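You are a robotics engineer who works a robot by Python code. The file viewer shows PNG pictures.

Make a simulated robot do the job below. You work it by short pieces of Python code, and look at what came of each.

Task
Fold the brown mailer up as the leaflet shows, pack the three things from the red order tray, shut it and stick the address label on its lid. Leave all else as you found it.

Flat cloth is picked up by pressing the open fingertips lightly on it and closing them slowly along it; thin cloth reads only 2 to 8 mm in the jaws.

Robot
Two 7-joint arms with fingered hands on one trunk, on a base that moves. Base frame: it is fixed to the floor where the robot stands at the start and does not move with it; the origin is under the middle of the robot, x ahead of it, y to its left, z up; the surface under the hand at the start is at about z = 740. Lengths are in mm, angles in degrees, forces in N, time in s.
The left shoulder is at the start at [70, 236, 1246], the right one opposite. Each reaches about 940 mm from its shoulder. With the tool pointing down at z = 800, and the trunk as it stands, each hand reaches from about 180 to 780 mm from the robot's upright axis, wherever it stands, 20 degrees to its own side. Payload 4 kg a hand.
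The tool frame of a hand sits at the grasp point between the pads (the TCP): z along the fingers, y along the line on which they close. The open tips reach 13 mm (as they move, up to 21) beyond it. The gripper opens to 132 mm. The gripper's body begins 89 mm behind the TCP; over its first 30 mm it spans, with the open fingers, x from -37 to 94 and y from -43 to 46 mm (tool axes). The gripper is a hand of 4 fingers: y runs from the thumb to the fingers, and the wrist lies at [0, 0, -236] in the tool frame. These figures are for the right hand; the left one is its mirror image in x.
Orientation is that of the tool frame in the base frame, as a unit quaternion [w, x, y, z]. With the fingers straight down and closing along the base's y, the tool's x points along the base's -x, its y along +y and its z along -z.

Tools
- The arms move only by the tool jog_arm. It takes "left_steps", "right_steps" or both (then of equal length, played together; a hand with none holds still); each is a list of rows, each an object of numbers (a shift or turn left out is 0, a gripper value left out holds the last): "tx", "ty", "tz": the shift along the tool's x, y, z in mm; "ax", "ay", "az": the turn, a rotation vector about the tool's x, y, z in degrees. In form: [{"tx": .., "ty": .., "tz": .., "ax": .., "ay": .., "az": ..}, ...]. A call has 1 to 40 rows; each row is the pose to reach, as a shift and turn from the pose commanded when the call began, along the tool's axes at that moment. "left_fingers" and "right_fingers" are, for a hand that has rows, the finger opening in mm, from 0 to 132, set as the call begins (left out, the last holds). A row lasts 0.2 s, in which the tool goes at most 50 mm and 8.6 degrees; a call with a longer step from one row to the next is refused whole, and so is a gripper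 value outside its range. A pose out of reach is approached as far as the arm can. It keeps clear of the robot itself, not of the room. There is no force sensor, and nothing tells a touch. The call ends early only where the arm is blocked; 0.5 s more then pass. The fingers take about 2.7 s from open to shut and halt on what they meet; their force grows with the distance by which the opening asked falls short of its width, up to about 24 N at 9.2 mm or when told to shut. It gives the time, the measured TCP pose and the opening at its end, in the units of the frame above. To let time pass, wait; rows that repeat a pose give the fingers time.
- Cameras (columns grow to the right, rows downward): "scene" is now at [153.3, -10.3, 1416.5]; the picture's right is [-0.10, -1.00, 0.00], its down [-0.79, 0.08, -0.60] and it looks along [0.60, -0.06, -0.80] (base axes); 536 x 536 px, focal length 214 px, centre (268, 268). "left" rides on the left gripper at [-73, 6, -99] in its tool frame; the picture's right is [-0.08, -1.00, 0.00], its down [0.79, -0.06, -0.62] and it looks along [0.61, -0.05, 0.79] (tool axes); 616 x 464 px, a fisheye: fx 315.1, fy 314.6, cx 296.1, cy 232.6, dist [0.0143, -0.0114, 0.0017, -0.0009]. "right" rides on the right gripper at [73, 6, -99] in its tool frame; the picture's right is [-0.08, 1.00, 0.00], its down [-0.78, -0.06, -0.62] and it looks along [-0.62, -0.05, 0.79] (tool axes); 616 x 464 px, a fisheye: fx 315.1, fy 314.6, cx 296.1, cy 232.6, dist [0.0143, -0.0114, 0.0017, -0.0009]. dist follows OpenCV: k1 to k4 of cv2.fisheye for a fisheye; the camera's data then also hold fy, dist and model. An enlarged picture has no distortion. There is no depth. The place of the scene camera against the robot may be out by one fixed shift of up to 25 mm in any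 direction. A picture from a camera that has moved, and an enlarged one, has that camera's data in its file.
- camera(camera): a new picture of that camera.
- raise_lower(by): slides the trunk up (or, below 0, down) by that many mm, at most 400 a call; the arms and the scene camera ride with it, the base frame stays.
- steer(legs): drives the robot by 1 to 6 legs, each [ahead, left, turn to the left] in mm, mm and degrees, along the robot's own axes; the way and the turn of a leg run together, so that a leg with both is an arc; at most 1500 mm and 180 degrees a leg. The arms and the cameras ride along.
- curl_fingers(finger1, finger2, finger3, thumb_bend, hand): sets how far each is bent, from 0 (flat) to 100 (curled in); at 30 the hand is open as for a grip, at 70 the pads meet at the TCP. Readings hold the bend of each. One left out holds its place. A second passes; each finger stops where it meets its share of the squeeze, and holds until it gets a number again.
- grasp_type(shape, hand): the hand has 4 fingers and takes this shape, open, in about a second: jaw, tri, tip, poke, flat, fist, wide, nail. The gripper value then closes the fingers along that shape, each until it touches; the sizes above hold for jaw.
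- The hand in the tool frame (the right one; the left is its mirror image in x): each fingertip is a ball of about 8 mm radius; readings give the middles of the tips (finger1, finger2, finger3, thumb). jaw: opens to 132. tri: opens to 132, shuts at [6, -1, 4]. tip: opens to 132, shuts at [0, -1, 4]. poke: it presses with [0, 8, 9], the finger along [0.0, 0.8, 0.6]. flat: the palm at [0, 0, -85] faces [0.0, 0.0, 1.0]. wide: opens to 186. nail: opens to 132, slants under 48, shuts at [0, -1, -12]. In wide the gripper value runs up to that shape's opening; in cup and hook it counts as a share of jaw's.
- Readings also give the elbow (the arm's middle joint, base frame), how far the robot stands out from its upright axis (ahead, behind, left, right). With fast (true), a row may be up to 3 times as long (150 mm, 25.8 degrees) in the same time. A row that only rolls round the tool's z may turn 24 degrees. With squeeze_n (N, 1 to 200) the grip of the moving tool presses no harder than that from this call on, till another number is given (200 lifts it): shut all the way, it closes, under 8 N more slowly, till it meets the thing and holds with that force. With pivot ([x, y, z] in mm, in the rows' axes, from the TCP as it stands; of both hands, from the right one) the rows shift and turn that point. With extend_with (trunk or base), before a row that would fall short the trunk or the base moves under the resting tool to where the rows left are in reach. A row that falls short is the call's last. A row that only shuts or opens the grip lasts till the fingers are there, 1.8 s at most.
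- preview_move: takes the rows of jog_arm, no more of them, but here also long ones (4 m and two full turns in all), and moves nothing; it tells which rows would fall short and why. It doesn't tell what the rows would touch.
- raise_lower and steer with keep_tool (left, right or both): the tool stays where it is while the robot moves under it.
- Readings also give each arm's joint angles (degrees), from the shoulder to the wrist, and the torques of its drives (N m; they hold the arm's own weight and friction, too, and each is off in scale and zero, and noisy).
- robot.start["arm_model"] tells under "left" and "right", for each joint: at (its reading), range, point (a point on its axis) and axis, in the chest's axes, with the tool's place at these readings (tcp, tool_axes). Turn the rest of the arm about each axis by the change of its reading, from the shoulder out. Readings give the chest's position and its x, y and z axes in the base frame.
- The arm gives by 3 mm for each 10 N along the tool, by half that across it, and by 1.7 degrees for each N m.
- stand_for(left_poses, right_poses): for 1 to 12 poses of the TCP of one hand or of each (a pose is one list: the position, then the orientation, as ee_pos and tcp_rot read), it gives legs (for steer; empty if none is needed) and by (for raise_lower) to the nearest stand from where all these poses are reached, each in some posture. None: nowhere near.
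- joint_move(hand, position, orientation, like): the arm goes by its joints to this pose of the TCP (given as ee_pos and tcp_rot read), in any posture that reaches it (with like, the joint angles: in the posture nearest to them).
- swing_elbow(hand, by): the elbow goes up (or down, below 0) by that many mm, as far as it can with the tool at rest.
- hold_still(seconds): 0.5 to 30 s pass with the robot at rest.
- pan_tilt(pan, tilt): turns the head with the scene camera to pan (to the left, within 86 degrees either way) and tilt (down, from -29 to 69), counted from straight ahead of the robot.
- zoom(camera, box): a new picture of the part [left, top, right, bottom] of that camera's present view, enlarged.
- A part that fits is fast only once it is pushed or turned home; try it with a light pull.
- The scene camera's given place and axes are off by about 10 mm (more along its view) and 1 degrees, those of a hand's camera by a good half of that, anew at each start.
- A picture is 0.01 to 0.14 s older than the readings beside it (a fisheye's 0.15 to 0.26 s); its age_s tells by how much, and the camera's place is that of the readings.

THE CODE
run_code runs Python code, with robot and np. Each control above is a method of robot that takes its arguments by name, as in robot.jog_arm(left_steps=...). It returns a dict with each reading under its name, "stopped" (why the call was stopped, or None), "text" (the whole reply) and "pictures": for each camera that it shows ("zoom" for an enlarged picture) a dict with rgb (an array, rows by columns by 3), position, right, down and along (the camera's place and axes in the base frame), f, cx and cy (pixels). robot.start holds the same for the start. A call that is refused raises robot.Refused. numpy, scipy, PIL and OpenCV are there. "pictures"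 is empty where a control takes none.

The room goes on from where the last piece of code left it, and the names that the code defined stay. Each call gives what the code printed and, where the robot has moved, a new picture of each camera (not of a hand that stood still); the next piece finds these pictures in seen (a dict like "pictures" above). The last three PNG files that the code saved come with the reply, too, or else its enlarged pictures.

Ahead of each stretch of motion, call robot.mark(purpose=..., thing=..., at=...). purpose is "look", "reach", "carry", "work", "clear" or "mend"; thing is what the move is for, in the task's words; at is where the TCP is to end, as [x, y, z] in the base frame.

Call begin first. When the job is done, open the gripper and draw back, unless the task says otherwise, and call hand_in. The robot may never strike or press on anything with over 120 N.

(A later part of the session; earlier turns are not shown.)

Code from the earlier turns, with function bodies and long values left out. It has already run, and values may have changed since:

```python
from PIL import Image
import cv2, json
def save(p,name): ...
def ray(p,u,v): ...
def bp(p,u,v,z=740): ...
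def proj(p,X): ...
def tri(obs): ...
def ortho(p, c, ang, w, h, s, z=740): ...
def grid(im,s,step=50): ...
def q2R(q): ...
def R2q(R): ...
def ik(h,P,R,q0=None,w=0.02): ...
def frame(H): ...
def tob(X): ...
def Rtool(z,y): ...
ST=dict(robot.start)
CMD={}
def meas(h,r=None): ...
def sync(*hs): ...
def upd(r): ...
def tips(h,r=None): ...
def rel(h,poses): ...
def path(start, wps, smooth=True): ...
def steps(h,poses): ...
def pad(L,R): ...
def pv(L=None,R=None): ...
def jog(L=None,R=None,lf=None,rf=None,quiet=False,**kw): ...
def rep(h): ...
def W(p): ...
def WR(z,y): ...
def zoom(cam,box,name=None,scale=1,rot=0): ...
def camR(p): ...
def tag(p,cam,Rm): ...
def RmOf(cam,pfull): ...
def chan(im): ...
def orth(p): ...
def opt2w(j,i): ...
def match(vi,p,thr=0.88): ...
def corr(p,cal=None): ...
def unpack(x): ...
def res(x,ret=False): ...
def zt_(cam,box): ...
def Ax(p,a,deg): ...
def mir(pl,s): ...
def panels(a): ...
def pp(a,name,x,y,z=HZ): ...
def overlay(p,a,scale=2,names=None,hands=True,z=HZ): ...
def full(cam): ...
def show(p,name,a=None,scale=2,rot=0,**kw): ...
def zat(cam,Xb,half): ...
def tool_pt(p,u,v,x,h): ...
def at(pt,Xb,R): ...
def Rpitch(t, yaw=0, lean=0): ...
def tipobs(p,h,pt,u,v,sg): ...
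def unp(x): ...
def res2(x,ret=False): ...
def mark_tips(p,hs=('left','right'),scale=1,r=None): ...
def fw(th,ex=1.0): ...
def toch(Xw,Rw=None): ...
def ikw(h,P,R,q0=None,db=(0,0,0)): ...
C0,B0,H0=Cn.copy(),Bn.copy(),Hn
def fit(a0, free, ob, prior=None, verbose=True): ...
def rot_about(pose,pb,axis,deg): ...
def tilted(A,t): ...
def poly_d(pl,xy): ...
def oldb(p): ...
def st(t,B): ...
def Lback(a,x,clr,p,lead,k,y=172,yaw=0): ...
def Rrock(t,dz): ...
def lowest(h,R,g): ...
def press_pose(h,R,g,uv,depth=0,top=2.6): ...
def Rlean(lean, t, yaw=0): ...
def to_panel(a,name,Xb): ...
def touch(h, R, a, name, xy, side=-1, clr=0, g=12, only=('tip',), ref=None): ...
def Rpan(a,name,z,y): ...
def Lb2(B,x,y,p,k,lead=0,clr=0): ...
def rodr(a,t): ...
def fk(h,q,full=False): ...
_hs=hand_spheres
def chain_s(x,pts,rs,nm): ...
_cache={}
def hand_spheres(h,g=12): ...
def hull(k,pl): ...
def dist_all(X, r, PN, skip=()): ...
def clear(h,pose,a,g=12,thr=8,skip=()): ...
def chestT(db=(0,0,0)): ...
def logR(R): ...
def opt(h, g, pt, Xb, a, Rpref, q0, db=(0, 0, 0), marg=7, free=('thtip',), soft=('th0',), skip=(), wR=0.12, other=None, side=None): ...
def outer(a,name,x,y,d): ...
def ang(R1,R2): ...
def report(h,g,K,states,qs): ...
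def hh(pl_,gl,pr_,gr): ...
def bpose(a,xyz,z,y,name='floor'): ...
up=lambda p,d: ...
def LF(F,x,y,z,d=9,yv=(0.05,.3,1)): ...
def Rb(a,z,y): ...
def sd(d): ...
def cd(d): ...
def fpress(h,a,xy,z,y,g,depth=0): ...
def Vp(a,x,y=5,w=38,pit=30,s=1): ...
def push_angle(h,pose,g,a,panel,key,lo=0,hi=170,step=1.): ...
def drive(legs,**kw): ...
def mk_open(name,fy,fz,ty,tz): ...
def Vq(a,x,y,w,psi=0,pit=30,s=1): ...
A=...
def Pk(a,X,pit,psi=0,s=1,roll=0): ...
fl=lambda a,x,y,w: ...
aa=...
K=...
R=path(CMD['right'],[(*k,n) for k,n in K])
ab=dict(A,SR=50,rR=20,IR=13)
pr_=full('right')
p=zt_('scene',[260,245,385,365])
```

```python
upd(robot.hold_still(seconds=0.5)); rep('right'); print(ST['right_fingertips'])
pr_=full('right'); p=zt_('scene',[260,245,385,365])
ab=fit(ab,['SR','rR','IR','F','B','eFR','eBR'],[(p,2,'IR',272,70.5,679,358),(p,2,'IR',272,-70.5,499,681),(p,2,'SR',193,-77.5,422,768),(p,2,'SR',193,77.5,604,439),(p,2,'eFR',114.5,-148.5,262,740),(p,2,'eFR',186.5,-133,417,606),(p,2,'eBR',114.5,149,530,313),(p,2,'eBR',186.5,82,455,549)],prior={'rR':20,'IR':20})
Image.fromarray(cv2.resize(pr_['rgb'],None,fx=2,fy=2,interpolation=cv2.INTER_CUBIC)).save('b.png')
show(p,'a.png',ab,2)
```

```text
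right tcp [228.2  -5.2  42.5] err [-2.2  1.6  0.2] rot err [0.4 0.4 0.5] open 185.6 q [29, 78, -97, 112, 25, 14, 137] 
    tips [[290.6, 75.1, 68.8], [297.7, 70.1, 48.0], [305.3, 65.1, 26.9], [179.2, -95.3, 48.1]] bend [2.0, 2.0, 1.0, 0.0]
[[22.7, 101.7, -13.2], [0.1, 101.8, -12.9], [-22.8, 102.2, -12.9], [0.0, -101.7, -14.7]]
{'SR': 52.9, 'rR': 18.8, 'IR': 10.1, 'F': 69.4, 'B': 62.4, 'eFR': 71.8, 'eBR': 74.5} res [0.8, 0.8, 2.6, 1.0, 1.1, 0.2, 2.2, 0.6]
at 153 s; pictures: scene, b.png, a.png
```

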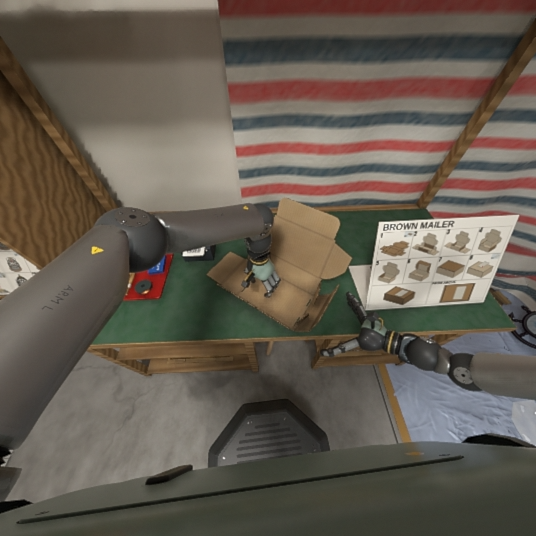

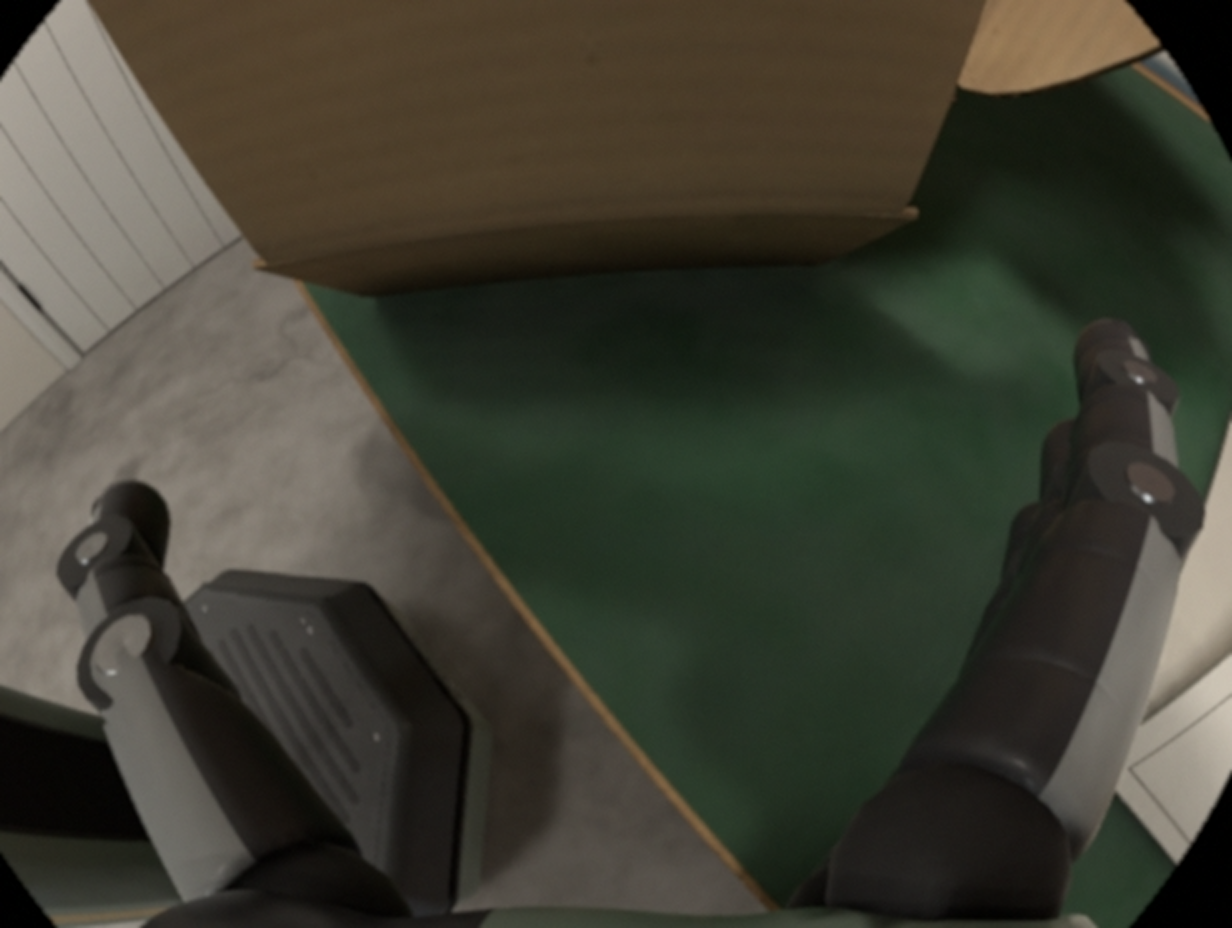

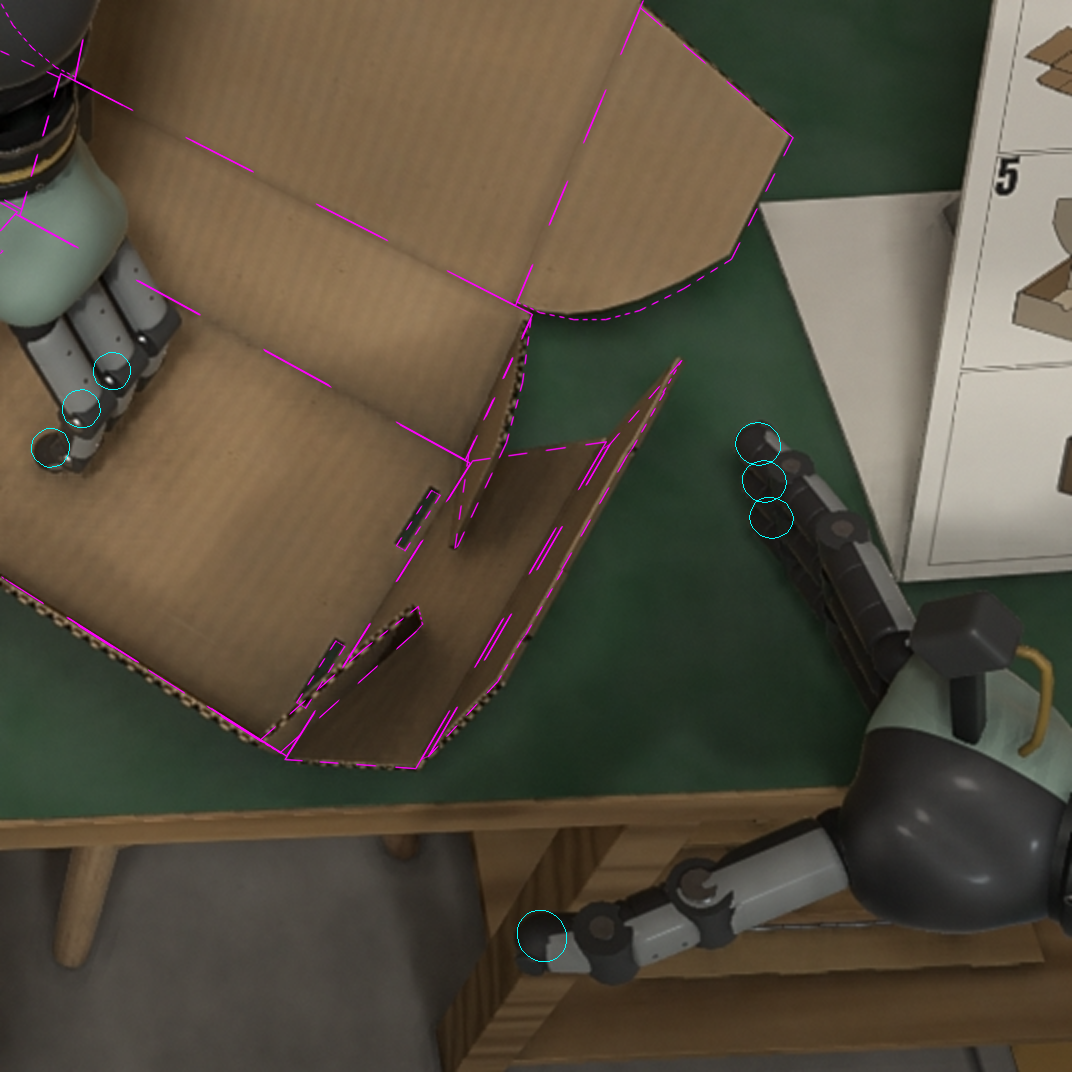

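```python
A=dict(ab)
def tool_pt(pic,h,u,v,xt,s=2):
    P,R_=meas(h); o,d=ray(corr(pic),(u+.5)/s-.5,(v+.5)/s-.5); o=R_.T@(o-P); d=R_.T@d; return (o+d*(xt-o[0])/d[0]).round(1)
for n,u,v,xt in [('f mid',1152,485,34),('f dist',1138,372,32.5),('th mid',122,640,13),('th dist',92,546,11),('f tip',1112,358,23),('th tip',133,517,0)]:
    print(n,tool_pt(pr_,'right',u,v,xt))
```

```text
f mid [ 34.   66.2 -60.2]
f dist [ 32.5  88.7 -33.1]
th mid [ 13.  -68.4 -58.2]
th dist [ 11.  -94.4 -35.8]
f tip [ 23.  104.8 -11.9]
th tip [   0.  -104.8  -14.8]
at 153 s; pictures: none, as the robot has not moved
```

```python
def mk_hand(name,fp,tp):
    a,nm=_hs('right',12); keep=[i for i,n in enumerate(nm) if n[0] not in 'ft']; S=[tuple(a[i])+(nm[i],) for i in keep]
    for x,n in ((23,'f1'),(0,'f2'),(-23,'f3')): S+=chain_s(x,fp+[(36,-90)],[8,9,10.5,11],n)
    S+=chain_s(0,tp+[(-34,-88)],[8.5,10,11.5,13],'th')
    for h in ('right','left'):
        a=np.array([s[:4] for s in S],float)
        if h=='left': a[:,0]*=-1
        _cache[h,name]=(a,[s[4] for s in S])
mk_hand('wide',[(101.8,-13),(86,-33.5),(64,-60)],[(-101.7,-14.7),(-91.5,-36),(-66,-58)])
mk_hand('w156',[(86,-1),(75,-25),(58,-55)],[(-87,-2),(-83,-25),(-62,-52)])
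def forced(h,pose,g,a,key,names,lo,hi):
    S,nm=hand_spheres(h,g); X=tob(pose[0]+S[:,:3]@pose[1].T); last=None
    for e in np.arange(lo,hi,1.):
        PN=panels(dict(a,**{key:e})); D=dist_all(X,S[:,3],{k:PN[k] for k in names}); 
        k=min(names,key=lambda k:D[k].min()); i=D[k].argmin()
        if D[k][i]>=-0.3: return e,last
        last=(k,nm[i],to_panel(a,'floor',X[i]).round().astype(int).tolist())
    return hi,last
def sim_V(Ks,h='right',g='wide'):
    a=dict(A)
    for k in Ks:
        s,cs=forced(h,k,g,a,'SR',['SR','rR','IR'],a['SR'],110); a['SR']=s
        a['eFR']=a['eBR']=max(73,73+(s-55)*17/35)
        b,cb=forced(h,k,g,a,'B',['B','eBR','wR'],a['B'],95); f,cf=forced(h,k,g,a,'F',['F','eFR'],a['F'],95); a['B']=b;a['F']=f
        S,nm=hand_spheres(h,g); X=tob(k[0]+S[:,:3]@k[1].T); t={n:to_panel(a,'floor',X[nm.index(n)]).round().astype(int).tolist() for n in ('f1tip','f3tip','thtip')}
        print(t,'S',s,cs,'B',b,cb,'F',f,cf,{k_:v for k_,v in clear(h,k,a,g,3).items() if k_ in('table','leaflet')})
def Vf(a,f1,psi,pit=24,s=1):
    R_=Vq(a,0,0,0,psi,pit,s)[1]; return at([22.7*s,101.8,-13],fl(a,*f1),R_),R_
KH=[Vf(A,(150,116,56),12),Vf(A,(130,117,54),12),Vf(A,(118,117,53.5),12),Vf(A,(108,116,53.5),12),Vf(A,(106,110,53.5),9),Vf(A,(106,104,53.5),6),Vf(A,(107,100,53.5),3),Vf(A,(108,99,53.5),0),Vf(A,(109,99,53.5),-2)]
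sim_V(KH)
```

```text
{'f1tip': [150, 116, 56], 'f3tip': [168, 120, 14], 'thtip': [203, -81, 36]} S 52.9 None B 62.4 None F 69.4 None {}
{'f1tip': [130, 117, 54], 'f3tip': [148, 121, 12], 'thtip': [183, -80, 34]} S 52.9 None B 62.4 None F 69.4 None {}
{'f1tip': [118, 117, 54], 'f3tip': [136, 121, 12], 'thtip': [171, -80, 33]} S 52.9 None B 62.4 None F 69.4 None {}
{'f1tip': [108, 116, 54], 'f3tip': [126, 120, 12], 'thtip': [161, -81, 33]} S 58.9 ('rR', 'f12', [166, 83, 76]) B 66.4 ('B', 'f10', [119, 110, 58]) F 69.4 None {}
{'f1tip': [106, 110, 54], 'f3tip': [124, 113, 12], 'thtip': [148, -89, 33]} S 73.9 ('SR', 'f11', [147, 84, 70]) B 73.4 ('eBR', 'f10', [122, 100, 60]) F 69.4 None {}
{'f1tip': [106, 104, 54], 'f3tip': [124, 106, 12], 'thtip': [138, -97, 33]} S 81.9 ('SR', 'f11', [133, 85, 65]) B 80.4 ('eBR', 'f10', [121, 94, 60]) F 69.4 None {}
{'f1tip': [107, 100, 54], 'f3tip': [126, 101, 12], 'thtip': [128, -103, 33]} S 86.9 ('SR', 'f11', [126, 85, 62]) B 84.4 ('eBR', 'f10', [122, 89, 60]) F 69.4 None {}
{'f1tip': [108, 99, 54], 'f3tip': [127, 99, 12], 'thtip': [119, -104, 33]} S 88.9 ('SR', 'f11', [127, 83, 62]) B 85.4 ('eBR', 'f10', [122, 87, 60]) F 69.4 None {}
{'f1tip': [109, 99, 54], 'f3tip': [128, 98, 12], 'thtip': [113, -105, 33]} S 88.9 None B 85.4 None F 69.4 None {}
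at 153 s; pictures: none, as the robot has not moved
```

```python
KH=[Vf(A,(165,112,60),8),Vf(A,(128,119,55),12),Vf(A,(107,118,54.5),12)]
R=path(CMD['right'],[(*k,n) for k,n in zip(KH,(3,3,3))])
print([clear('right',k,A,'wide',4) for k in R])
jog(None,R)
ab=dict(A,SR=57,B=65)
pr_=full('right'); show(pr_,'b.png',ab,2)
p=zt_('scene',[260,245,385,365]); show(p,'a.png',ab,2)
```

```text
[{}, {}, {}, {}, {}, {}, {'SR': ('f12', 3)}, {'B': ('f10', 1), 'eBR': ('f10', 1), 'rR': ('f12', 1), 'IR': ('cam', -3), 'wR': ('f10', 4)}, {'B': ('f10', -3), 'lid': ('f10', 2), 'eBR': ('f10', -3), 'SR': ('f12', 4), 'rR': ('f12', 0), 'IR': ('cam', -9), 'wR': ('f10', 2)}]
right tcp [168.3  59.2  31.1] err [-1.5  2.5  2.3] rot err [ 0.5  0.1 -0.1] open 185.6 q [38, 67, -92, 101, 8, 20, 137] 
    tips [[213.7, 151.8, 57.6], [221.6, 146.7, 37.1], [229.0, 144.2, 15.9], [138.0, -38.8, 36.3]] bend [1.0, 2.0, 1.0, 0.0]
at 155 s; pictures: scene, right, b.png, a.png
```

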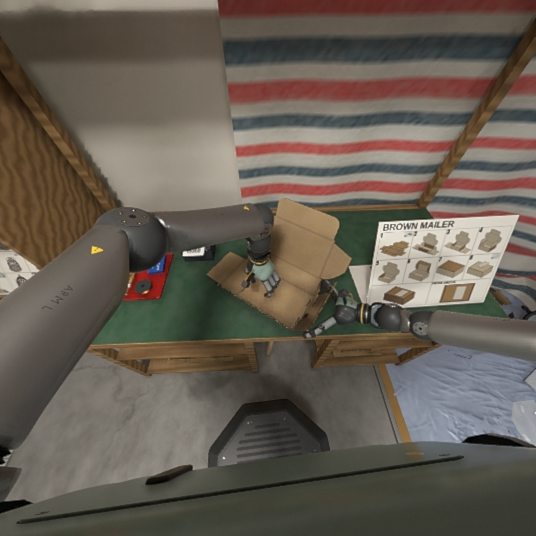

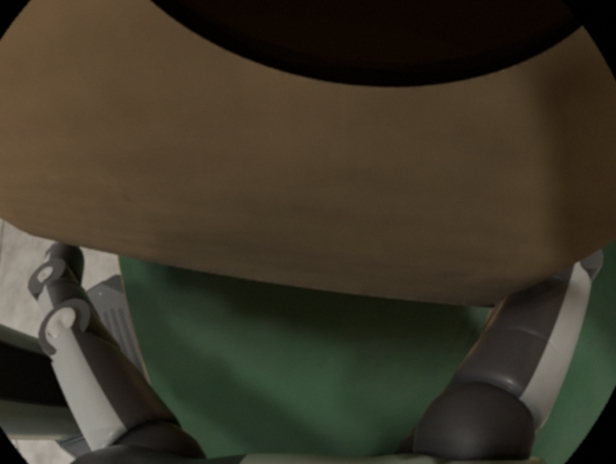

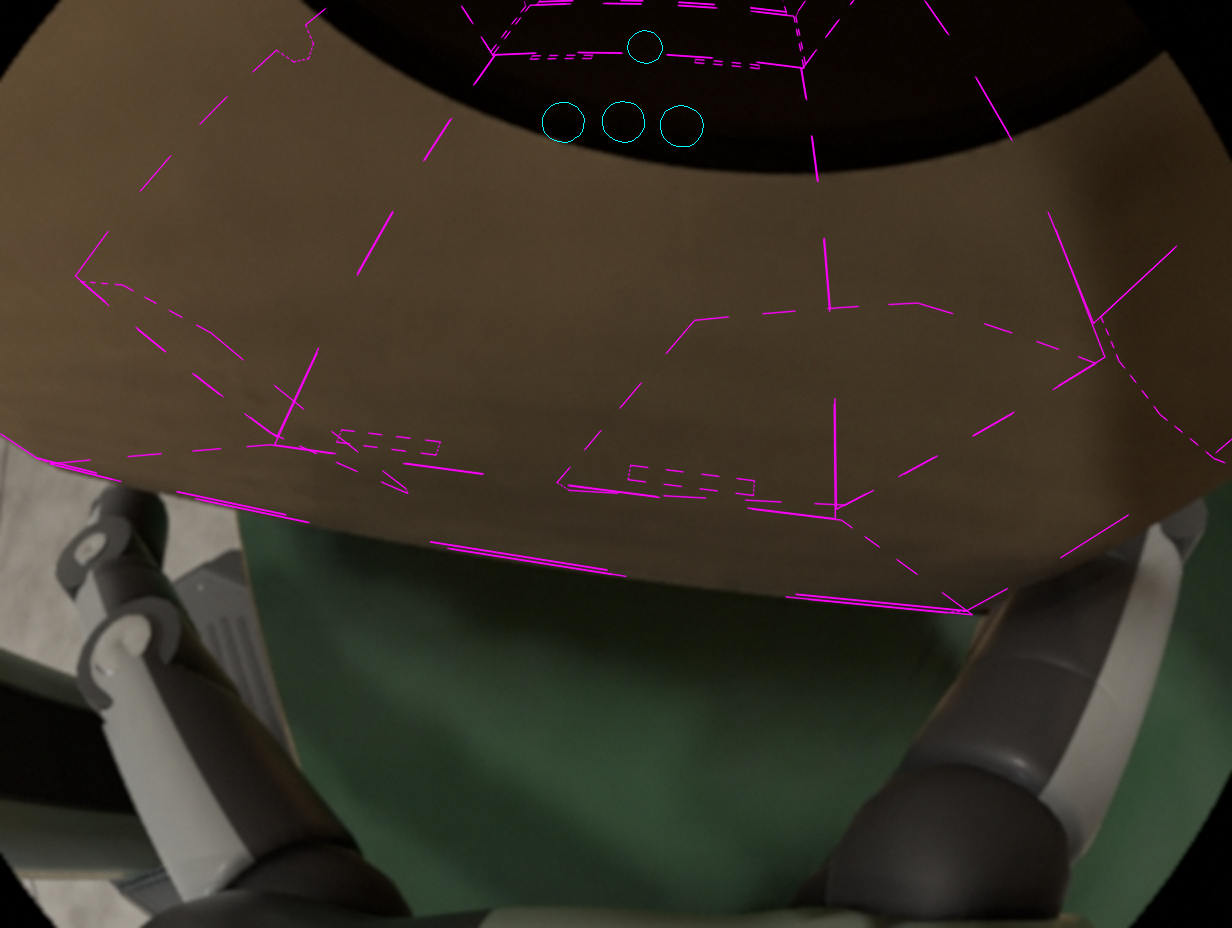

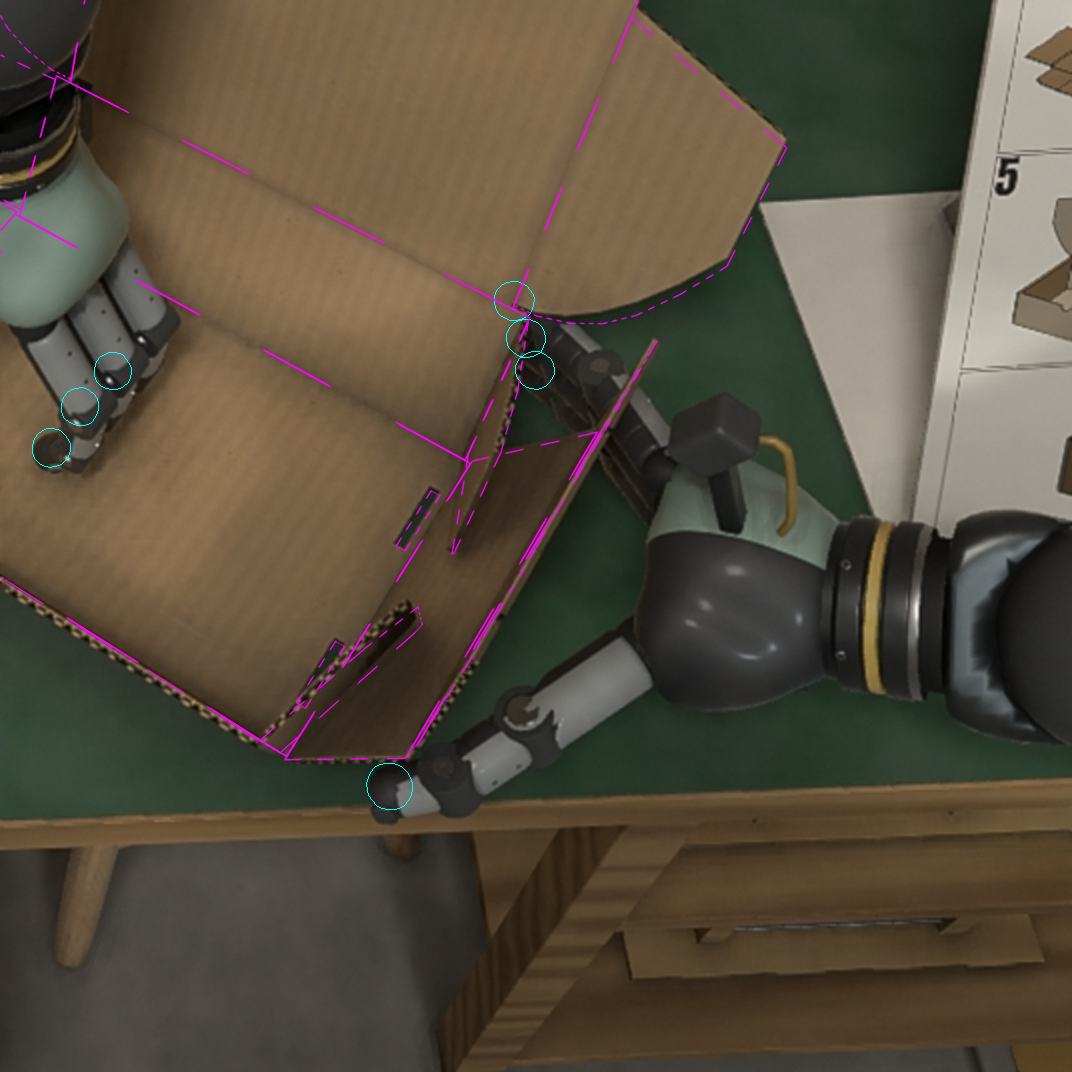

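```python
KH=[Vf(A,(106,110,54),9),Vf(A,(106,104,54),6),Vf(A,(107,100.5,54),3),Vf(A,(109,99.5,54),0),Vf(A,(112,99.5,54.5),-1.5)]
robot.mark(purpose='work',thing='walls of the mailer, held upright',at=KH[-1][0].round().tolist())
R=path(CMD['right'],[(*k,n) for k,n in zip(KH,(2,2,2,2,1))])
jog(None,R); rep('left')
ab=dict(A,SR=87,B=83,eFR=87,eBR=87)
p=zt_('scene',[260,245,385,365]); show(p,'a.png',ab,2)
print(np.array([to_panel(A,'floor',t) for t in tob(tips('right'))]).round(1))
```

```text
right tcp [141.2  54.5  31.2] err [-1.5  2.7  2.4] rot err [0.5 0.1 0.9] open 185.5 q [34, 66, -94, 109, 20, 2, 138] 
    tips [[203.3, 134.7, 57.8], [212.1, 128.5, 37.0], [218.8, 124.4, 15.8], [91.0, -37.3, 37.7]] bend [3.0, 2.0, 1.0, 0.0]
left tcp [  6.9 155.5  15.7] err [-1.7  1.3  6.2] rot err [-0.4 -0.5 -0.2] open 56.0 q [82, -5, -115, 54, -65, 8, 22] 
    tips [[22.1, 115.8, 10.6], [36.3, 134.2, 11.1], [49.9, 151.4, 11.6], [-22.3, 177.0, 11.9]] bend [53.0, 53.0, 53.0, 53.0]
[[ 105.9  100.4   57.5]
 [ 116.7  100.7   36.7]
 [ 124.5  101.4   15.5]
 [ 118.3 -104.6   37.4]]
at 158 s; pictures: scene, right, a.png
```

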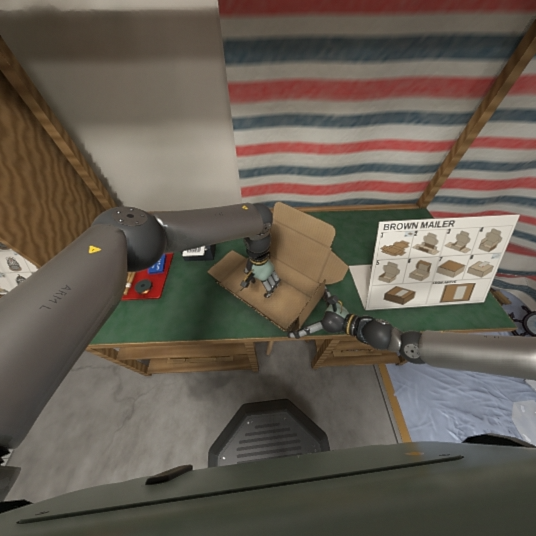

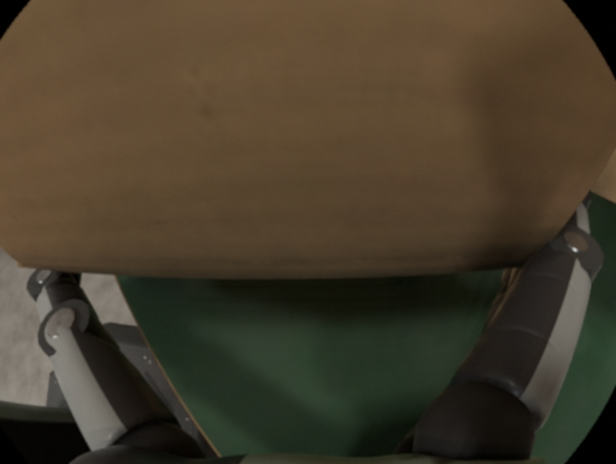

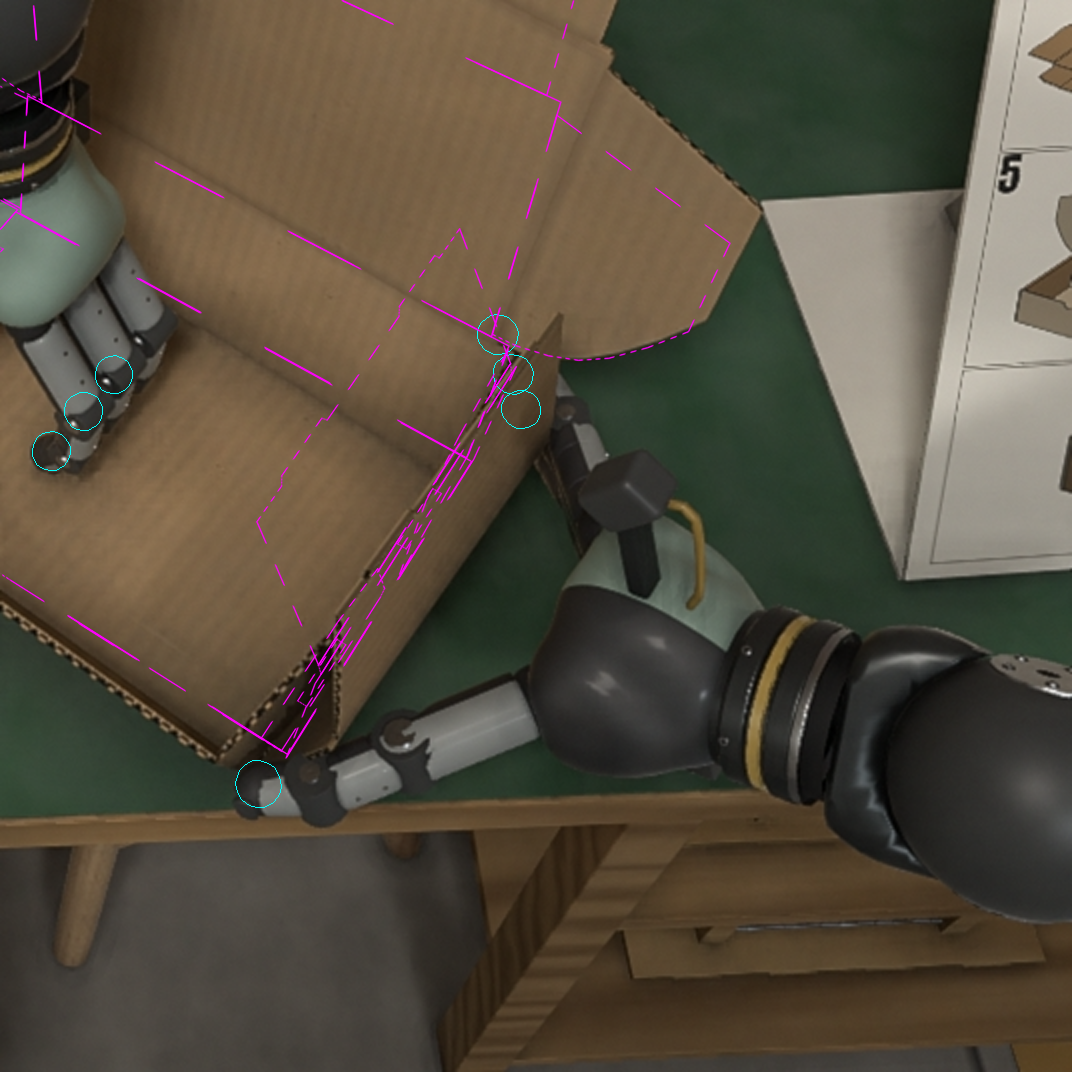

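```python
p2=zt_('scene',[195,195,370,350]); show(p2,'a.png',ab,2)
q=zt_('scene',[275,280,345,345]); show(q,'b.png',None,2)
pl_=full('left'); show(pl_,'c.png',ab,2)
```

```text
at 158 s; pictures: a.png, b.png, c.png
```

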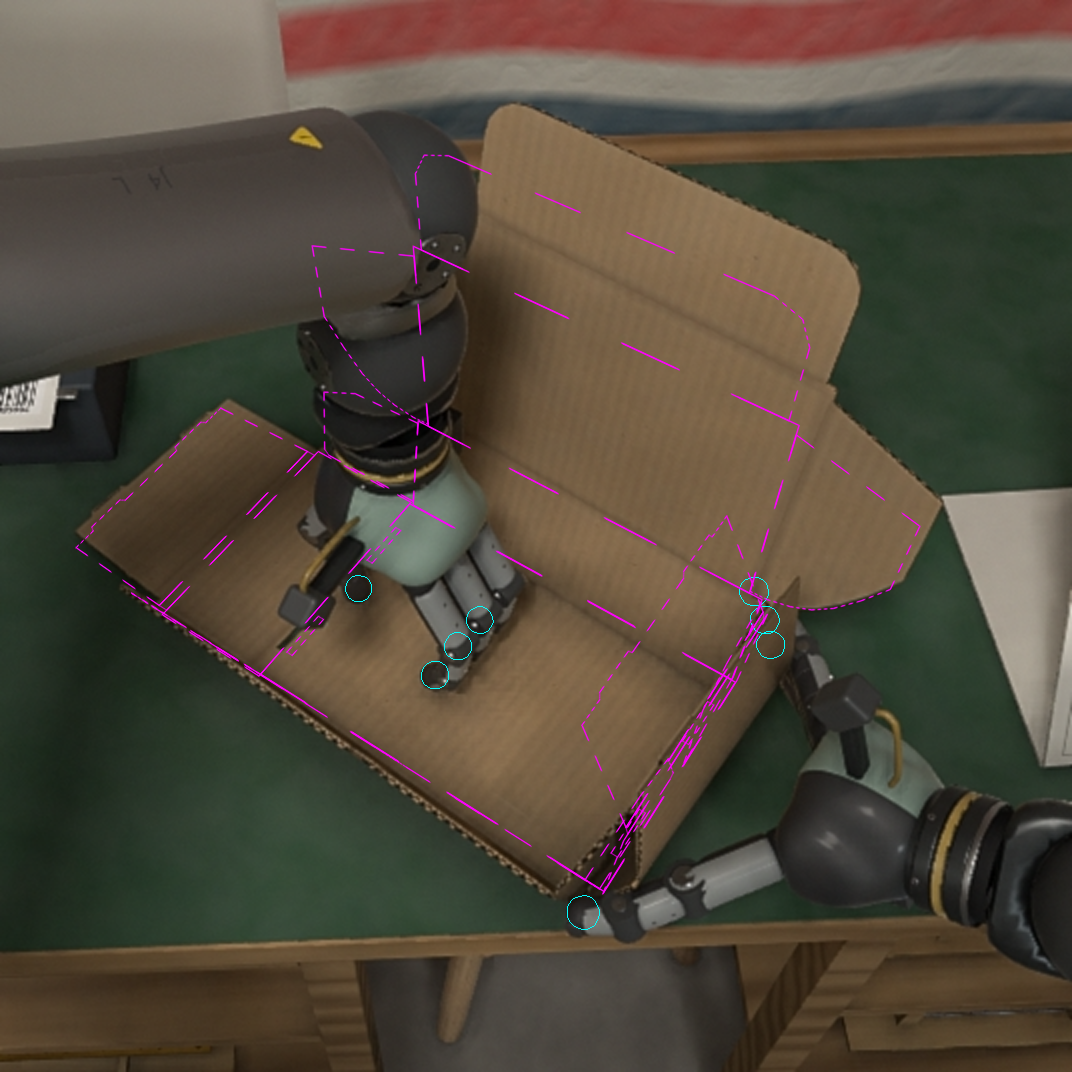

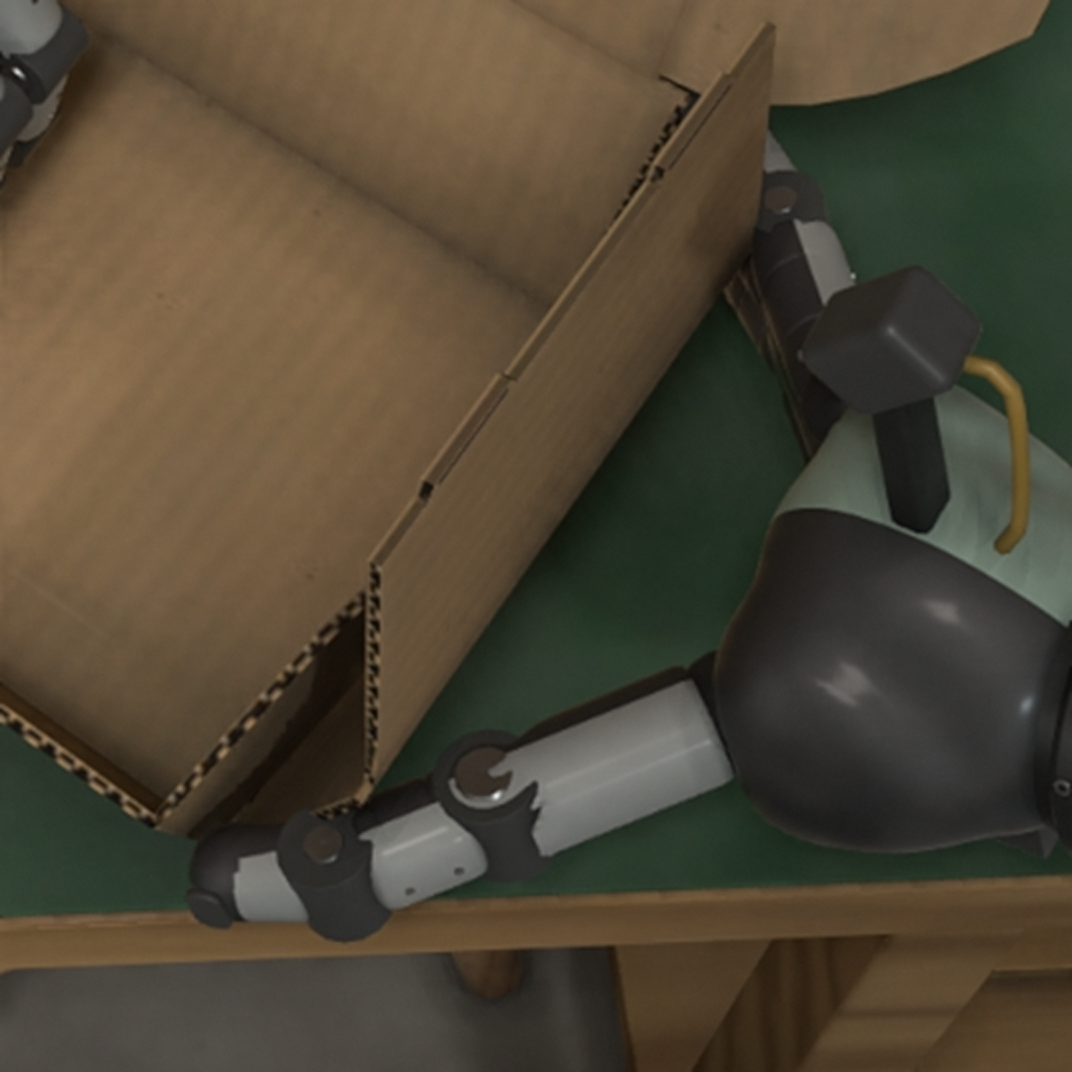

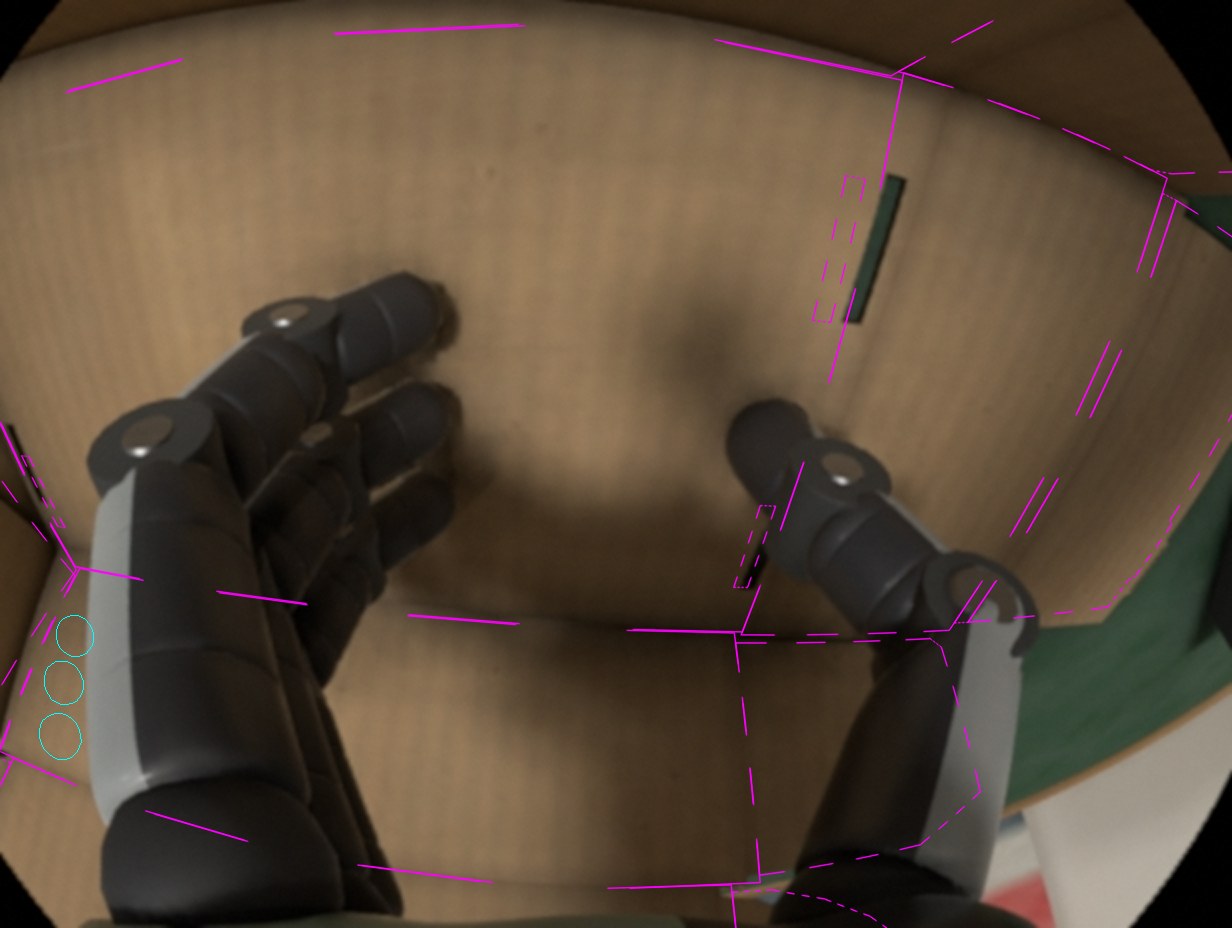

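```python
ac=fit(dict(A,SR=68,B=75,F=68,yaw=-40,eFR=80,eBR=80),['u','v','yaw','SR','rR','IR','F','B','eFR'],[(p2,2,'IL',-272,-70.5,76,531),(p2,2,'IL',-272,70.5,229,399),(p2,2,'wR',172.5,271,941,499),(p2,2,'lid',107,300,836,387),(q,2,'IR',272,70.5,771,27),(q,2,'IR',272,-70.5,377,563),(q,2,'SR',193,-77.5,362,799),(q,2,'eFR',114.5,-148.5,155,820),(q,2,'eBR',114.5,149,697,94),(q,2,'eFR',162,-145.5,302,660),(pl_,2,'floor',-111.5,-55,897,177,3),(pl_,2,'floor',-111.5,-25,853,322,3)],prior={'rR':10,'IR':10})
show(q,'b.png',ac,2); show(p2,'a.png',ac,2)
print(np.array([to_panel(ac,'floor',t) for t in tob(tips('right'))]).round(1))
print(clear('right',meas('right'),ac,'wide',6))
print(np.array([to_panel(ac,'floor',t) for t in tob(tips('left'))]).round(1))
```

```text
{'u': 50.9, 'v': 114.1, 'yaw': -39.9, 'SR': 68.1, 'rR': 19.9, 'IR': 10.8, 'F': 65.6, 'B': 70.2, 'eFR': 78.9} res [0.7, 0.7, 0.9, 0.5, 0.1, 0.6, 0.7, 3.7, 3.3, 3.2, 2.1, 1.2]
[[103.7 113.5  57.5]
 [114.5 114.5  36.7]
 [122.2 115.5  15.5]
 [127.8 -90.4  37.4]]
{'F': ('thtip', 3), 'B': ('f10', -3), 'lid': ('f10', 2), 'eFR': ('thtip', 1), 'eBR': ('f10', -3), 'SR': ('f12', -4), 'rR': ('f12', -5), 'IR': ('f12', -5), 'wR': ('f11', 2)}
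[[-23.2 -17.2  10.3]
 [-24.1   6.   10.8]
 [-24.7  27.9  11.3]
 [-96.6   1.3  11.6]]
at 158 s; pictures: b.png, a.png
```

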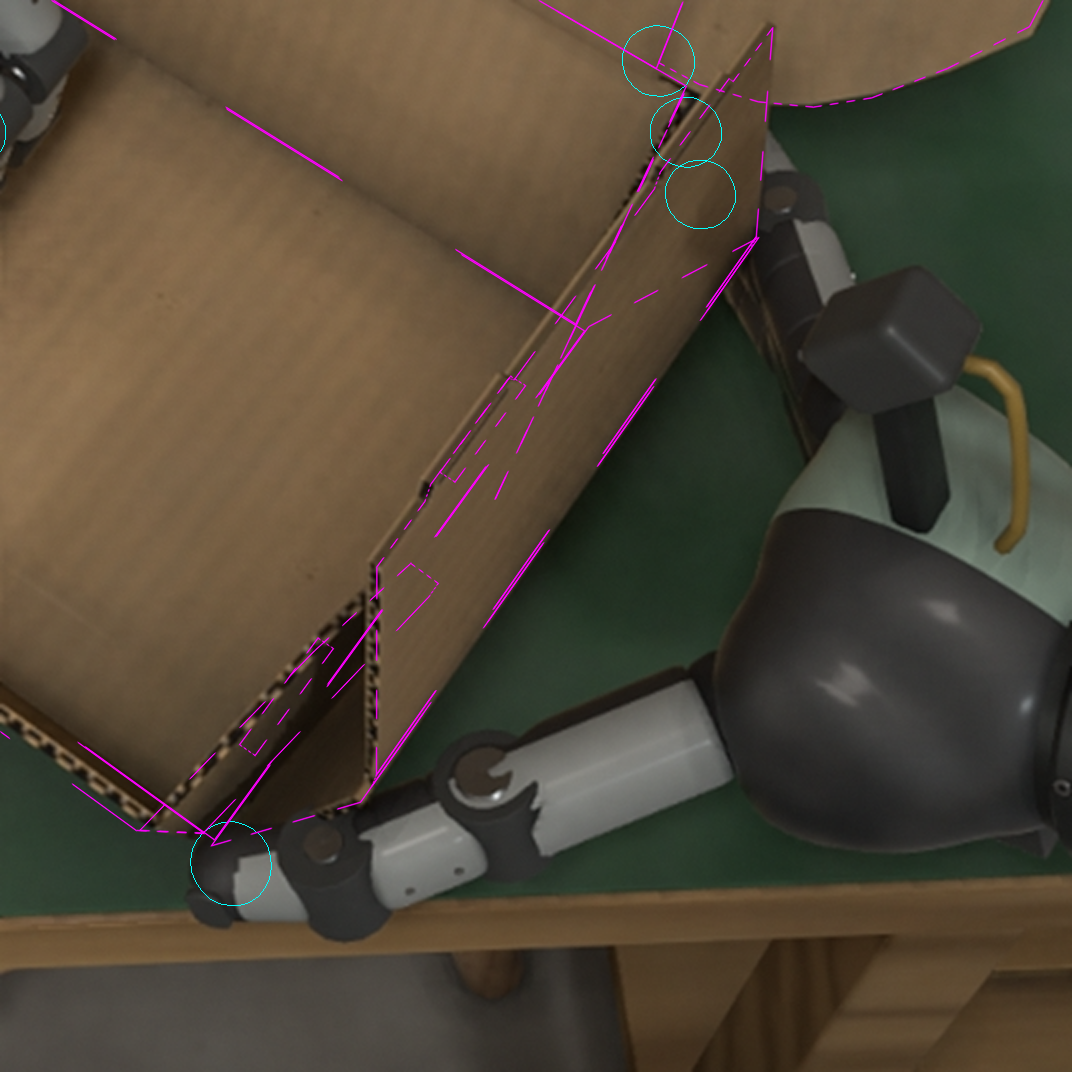

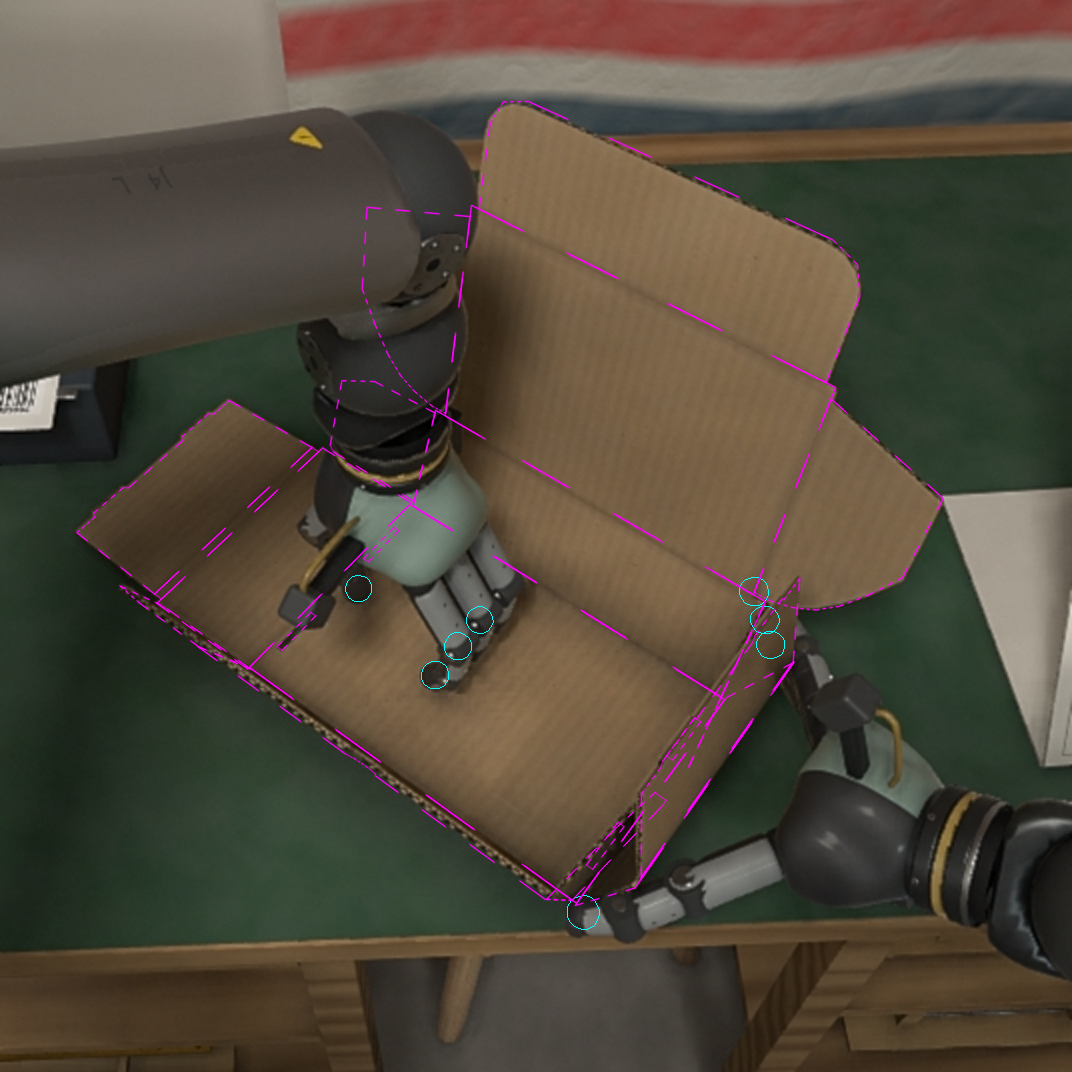

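```python
A=dict(ac,SR=53,B=62.5,F=69,eFR=72,eBR=74,rR=19,IR=11)
k0=CMD['right']; bx=B0@panels(A)['floor'][0][:3,:3]
K=[((k0[0]+bx@np.array([22,3,2.]),k0[1]),2),(Vq(A,165,10,38,3,pit=24),3),(Vq(A,200,5,42,2,pit=24),3)]
R=path(k0,[(*k,n) for k,n in K])
L=[up(CMD['left'],-d) for d in (1.5,3,4.5)]
print(clear('right',R[-1],A,'wide',12))
robot.mark(purpose='mend',thing='grip across the walls of the mailer',at=R[-1][0].round().tolist())
jog(L,R)
upd(robot.curl_fingers(finger1=100,hand='right')); upd(robot.hold_still(seconds=1.0)); rep('right'); print(ST['right_fingertips'])
p=zt_('scene',[260,245,385,365]); show(p,'a.png',A,2)
pr_=full('right'); show(pr_,'b.png',A,2)
```

```text
{}
left tcp [  7.1 155.1  15.4] err [-1.5  1.  10.4] rot err [-0.2 -0.1 -0.1] open 55.2 q [82, -5, -115, 54, -66, 8, 22] 
    tips [[22.3, 115.5, 10.1], [35.0, 134.1, 10.5], [49.5, 153.0, 10.6], [-22.3, 177.8, 10.9]] bend [53.0, 53.0, 53.0, 53.0]
right tcp [207.   -9.7  43.3] err [-0.6  0.7  1. ] rot err [0.5 0.3 0.2] open 185.4 q [27, 77, -96, 115, 26, 10, 135] 
    tips [[269.4, 69.0, 68.7], [278.6, 63.6, 49.0], [285.1, 59.4, 27.7], [156.3, -100.0, 49.8]] bend [2.0, 2.0, 1.0, 0.0]
right tcp [206.4  -9.7  43.1] err [-1.1  0.7  0.8] rot err [0.5 0.3 0.2] open 109.1 q [27, 77, -96, 115, 26, 10, 135] 
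    tips [[198.9, 18.1, 57.8], [278.1, 63.6, 48.8], [284.6, 59.4, 27.5], [156.4, -99.1, 49.3]] bend [60.0, 2.0, 1.0, 0.0]
[[22.5, 17.4, 15.2], [0.1, 101.8, -12.9], [-22.5, 102.4, -11.5], [0.0, -101.3, -16.5]]
at 163 s; pictures: scene, right, a.png, b.png
```

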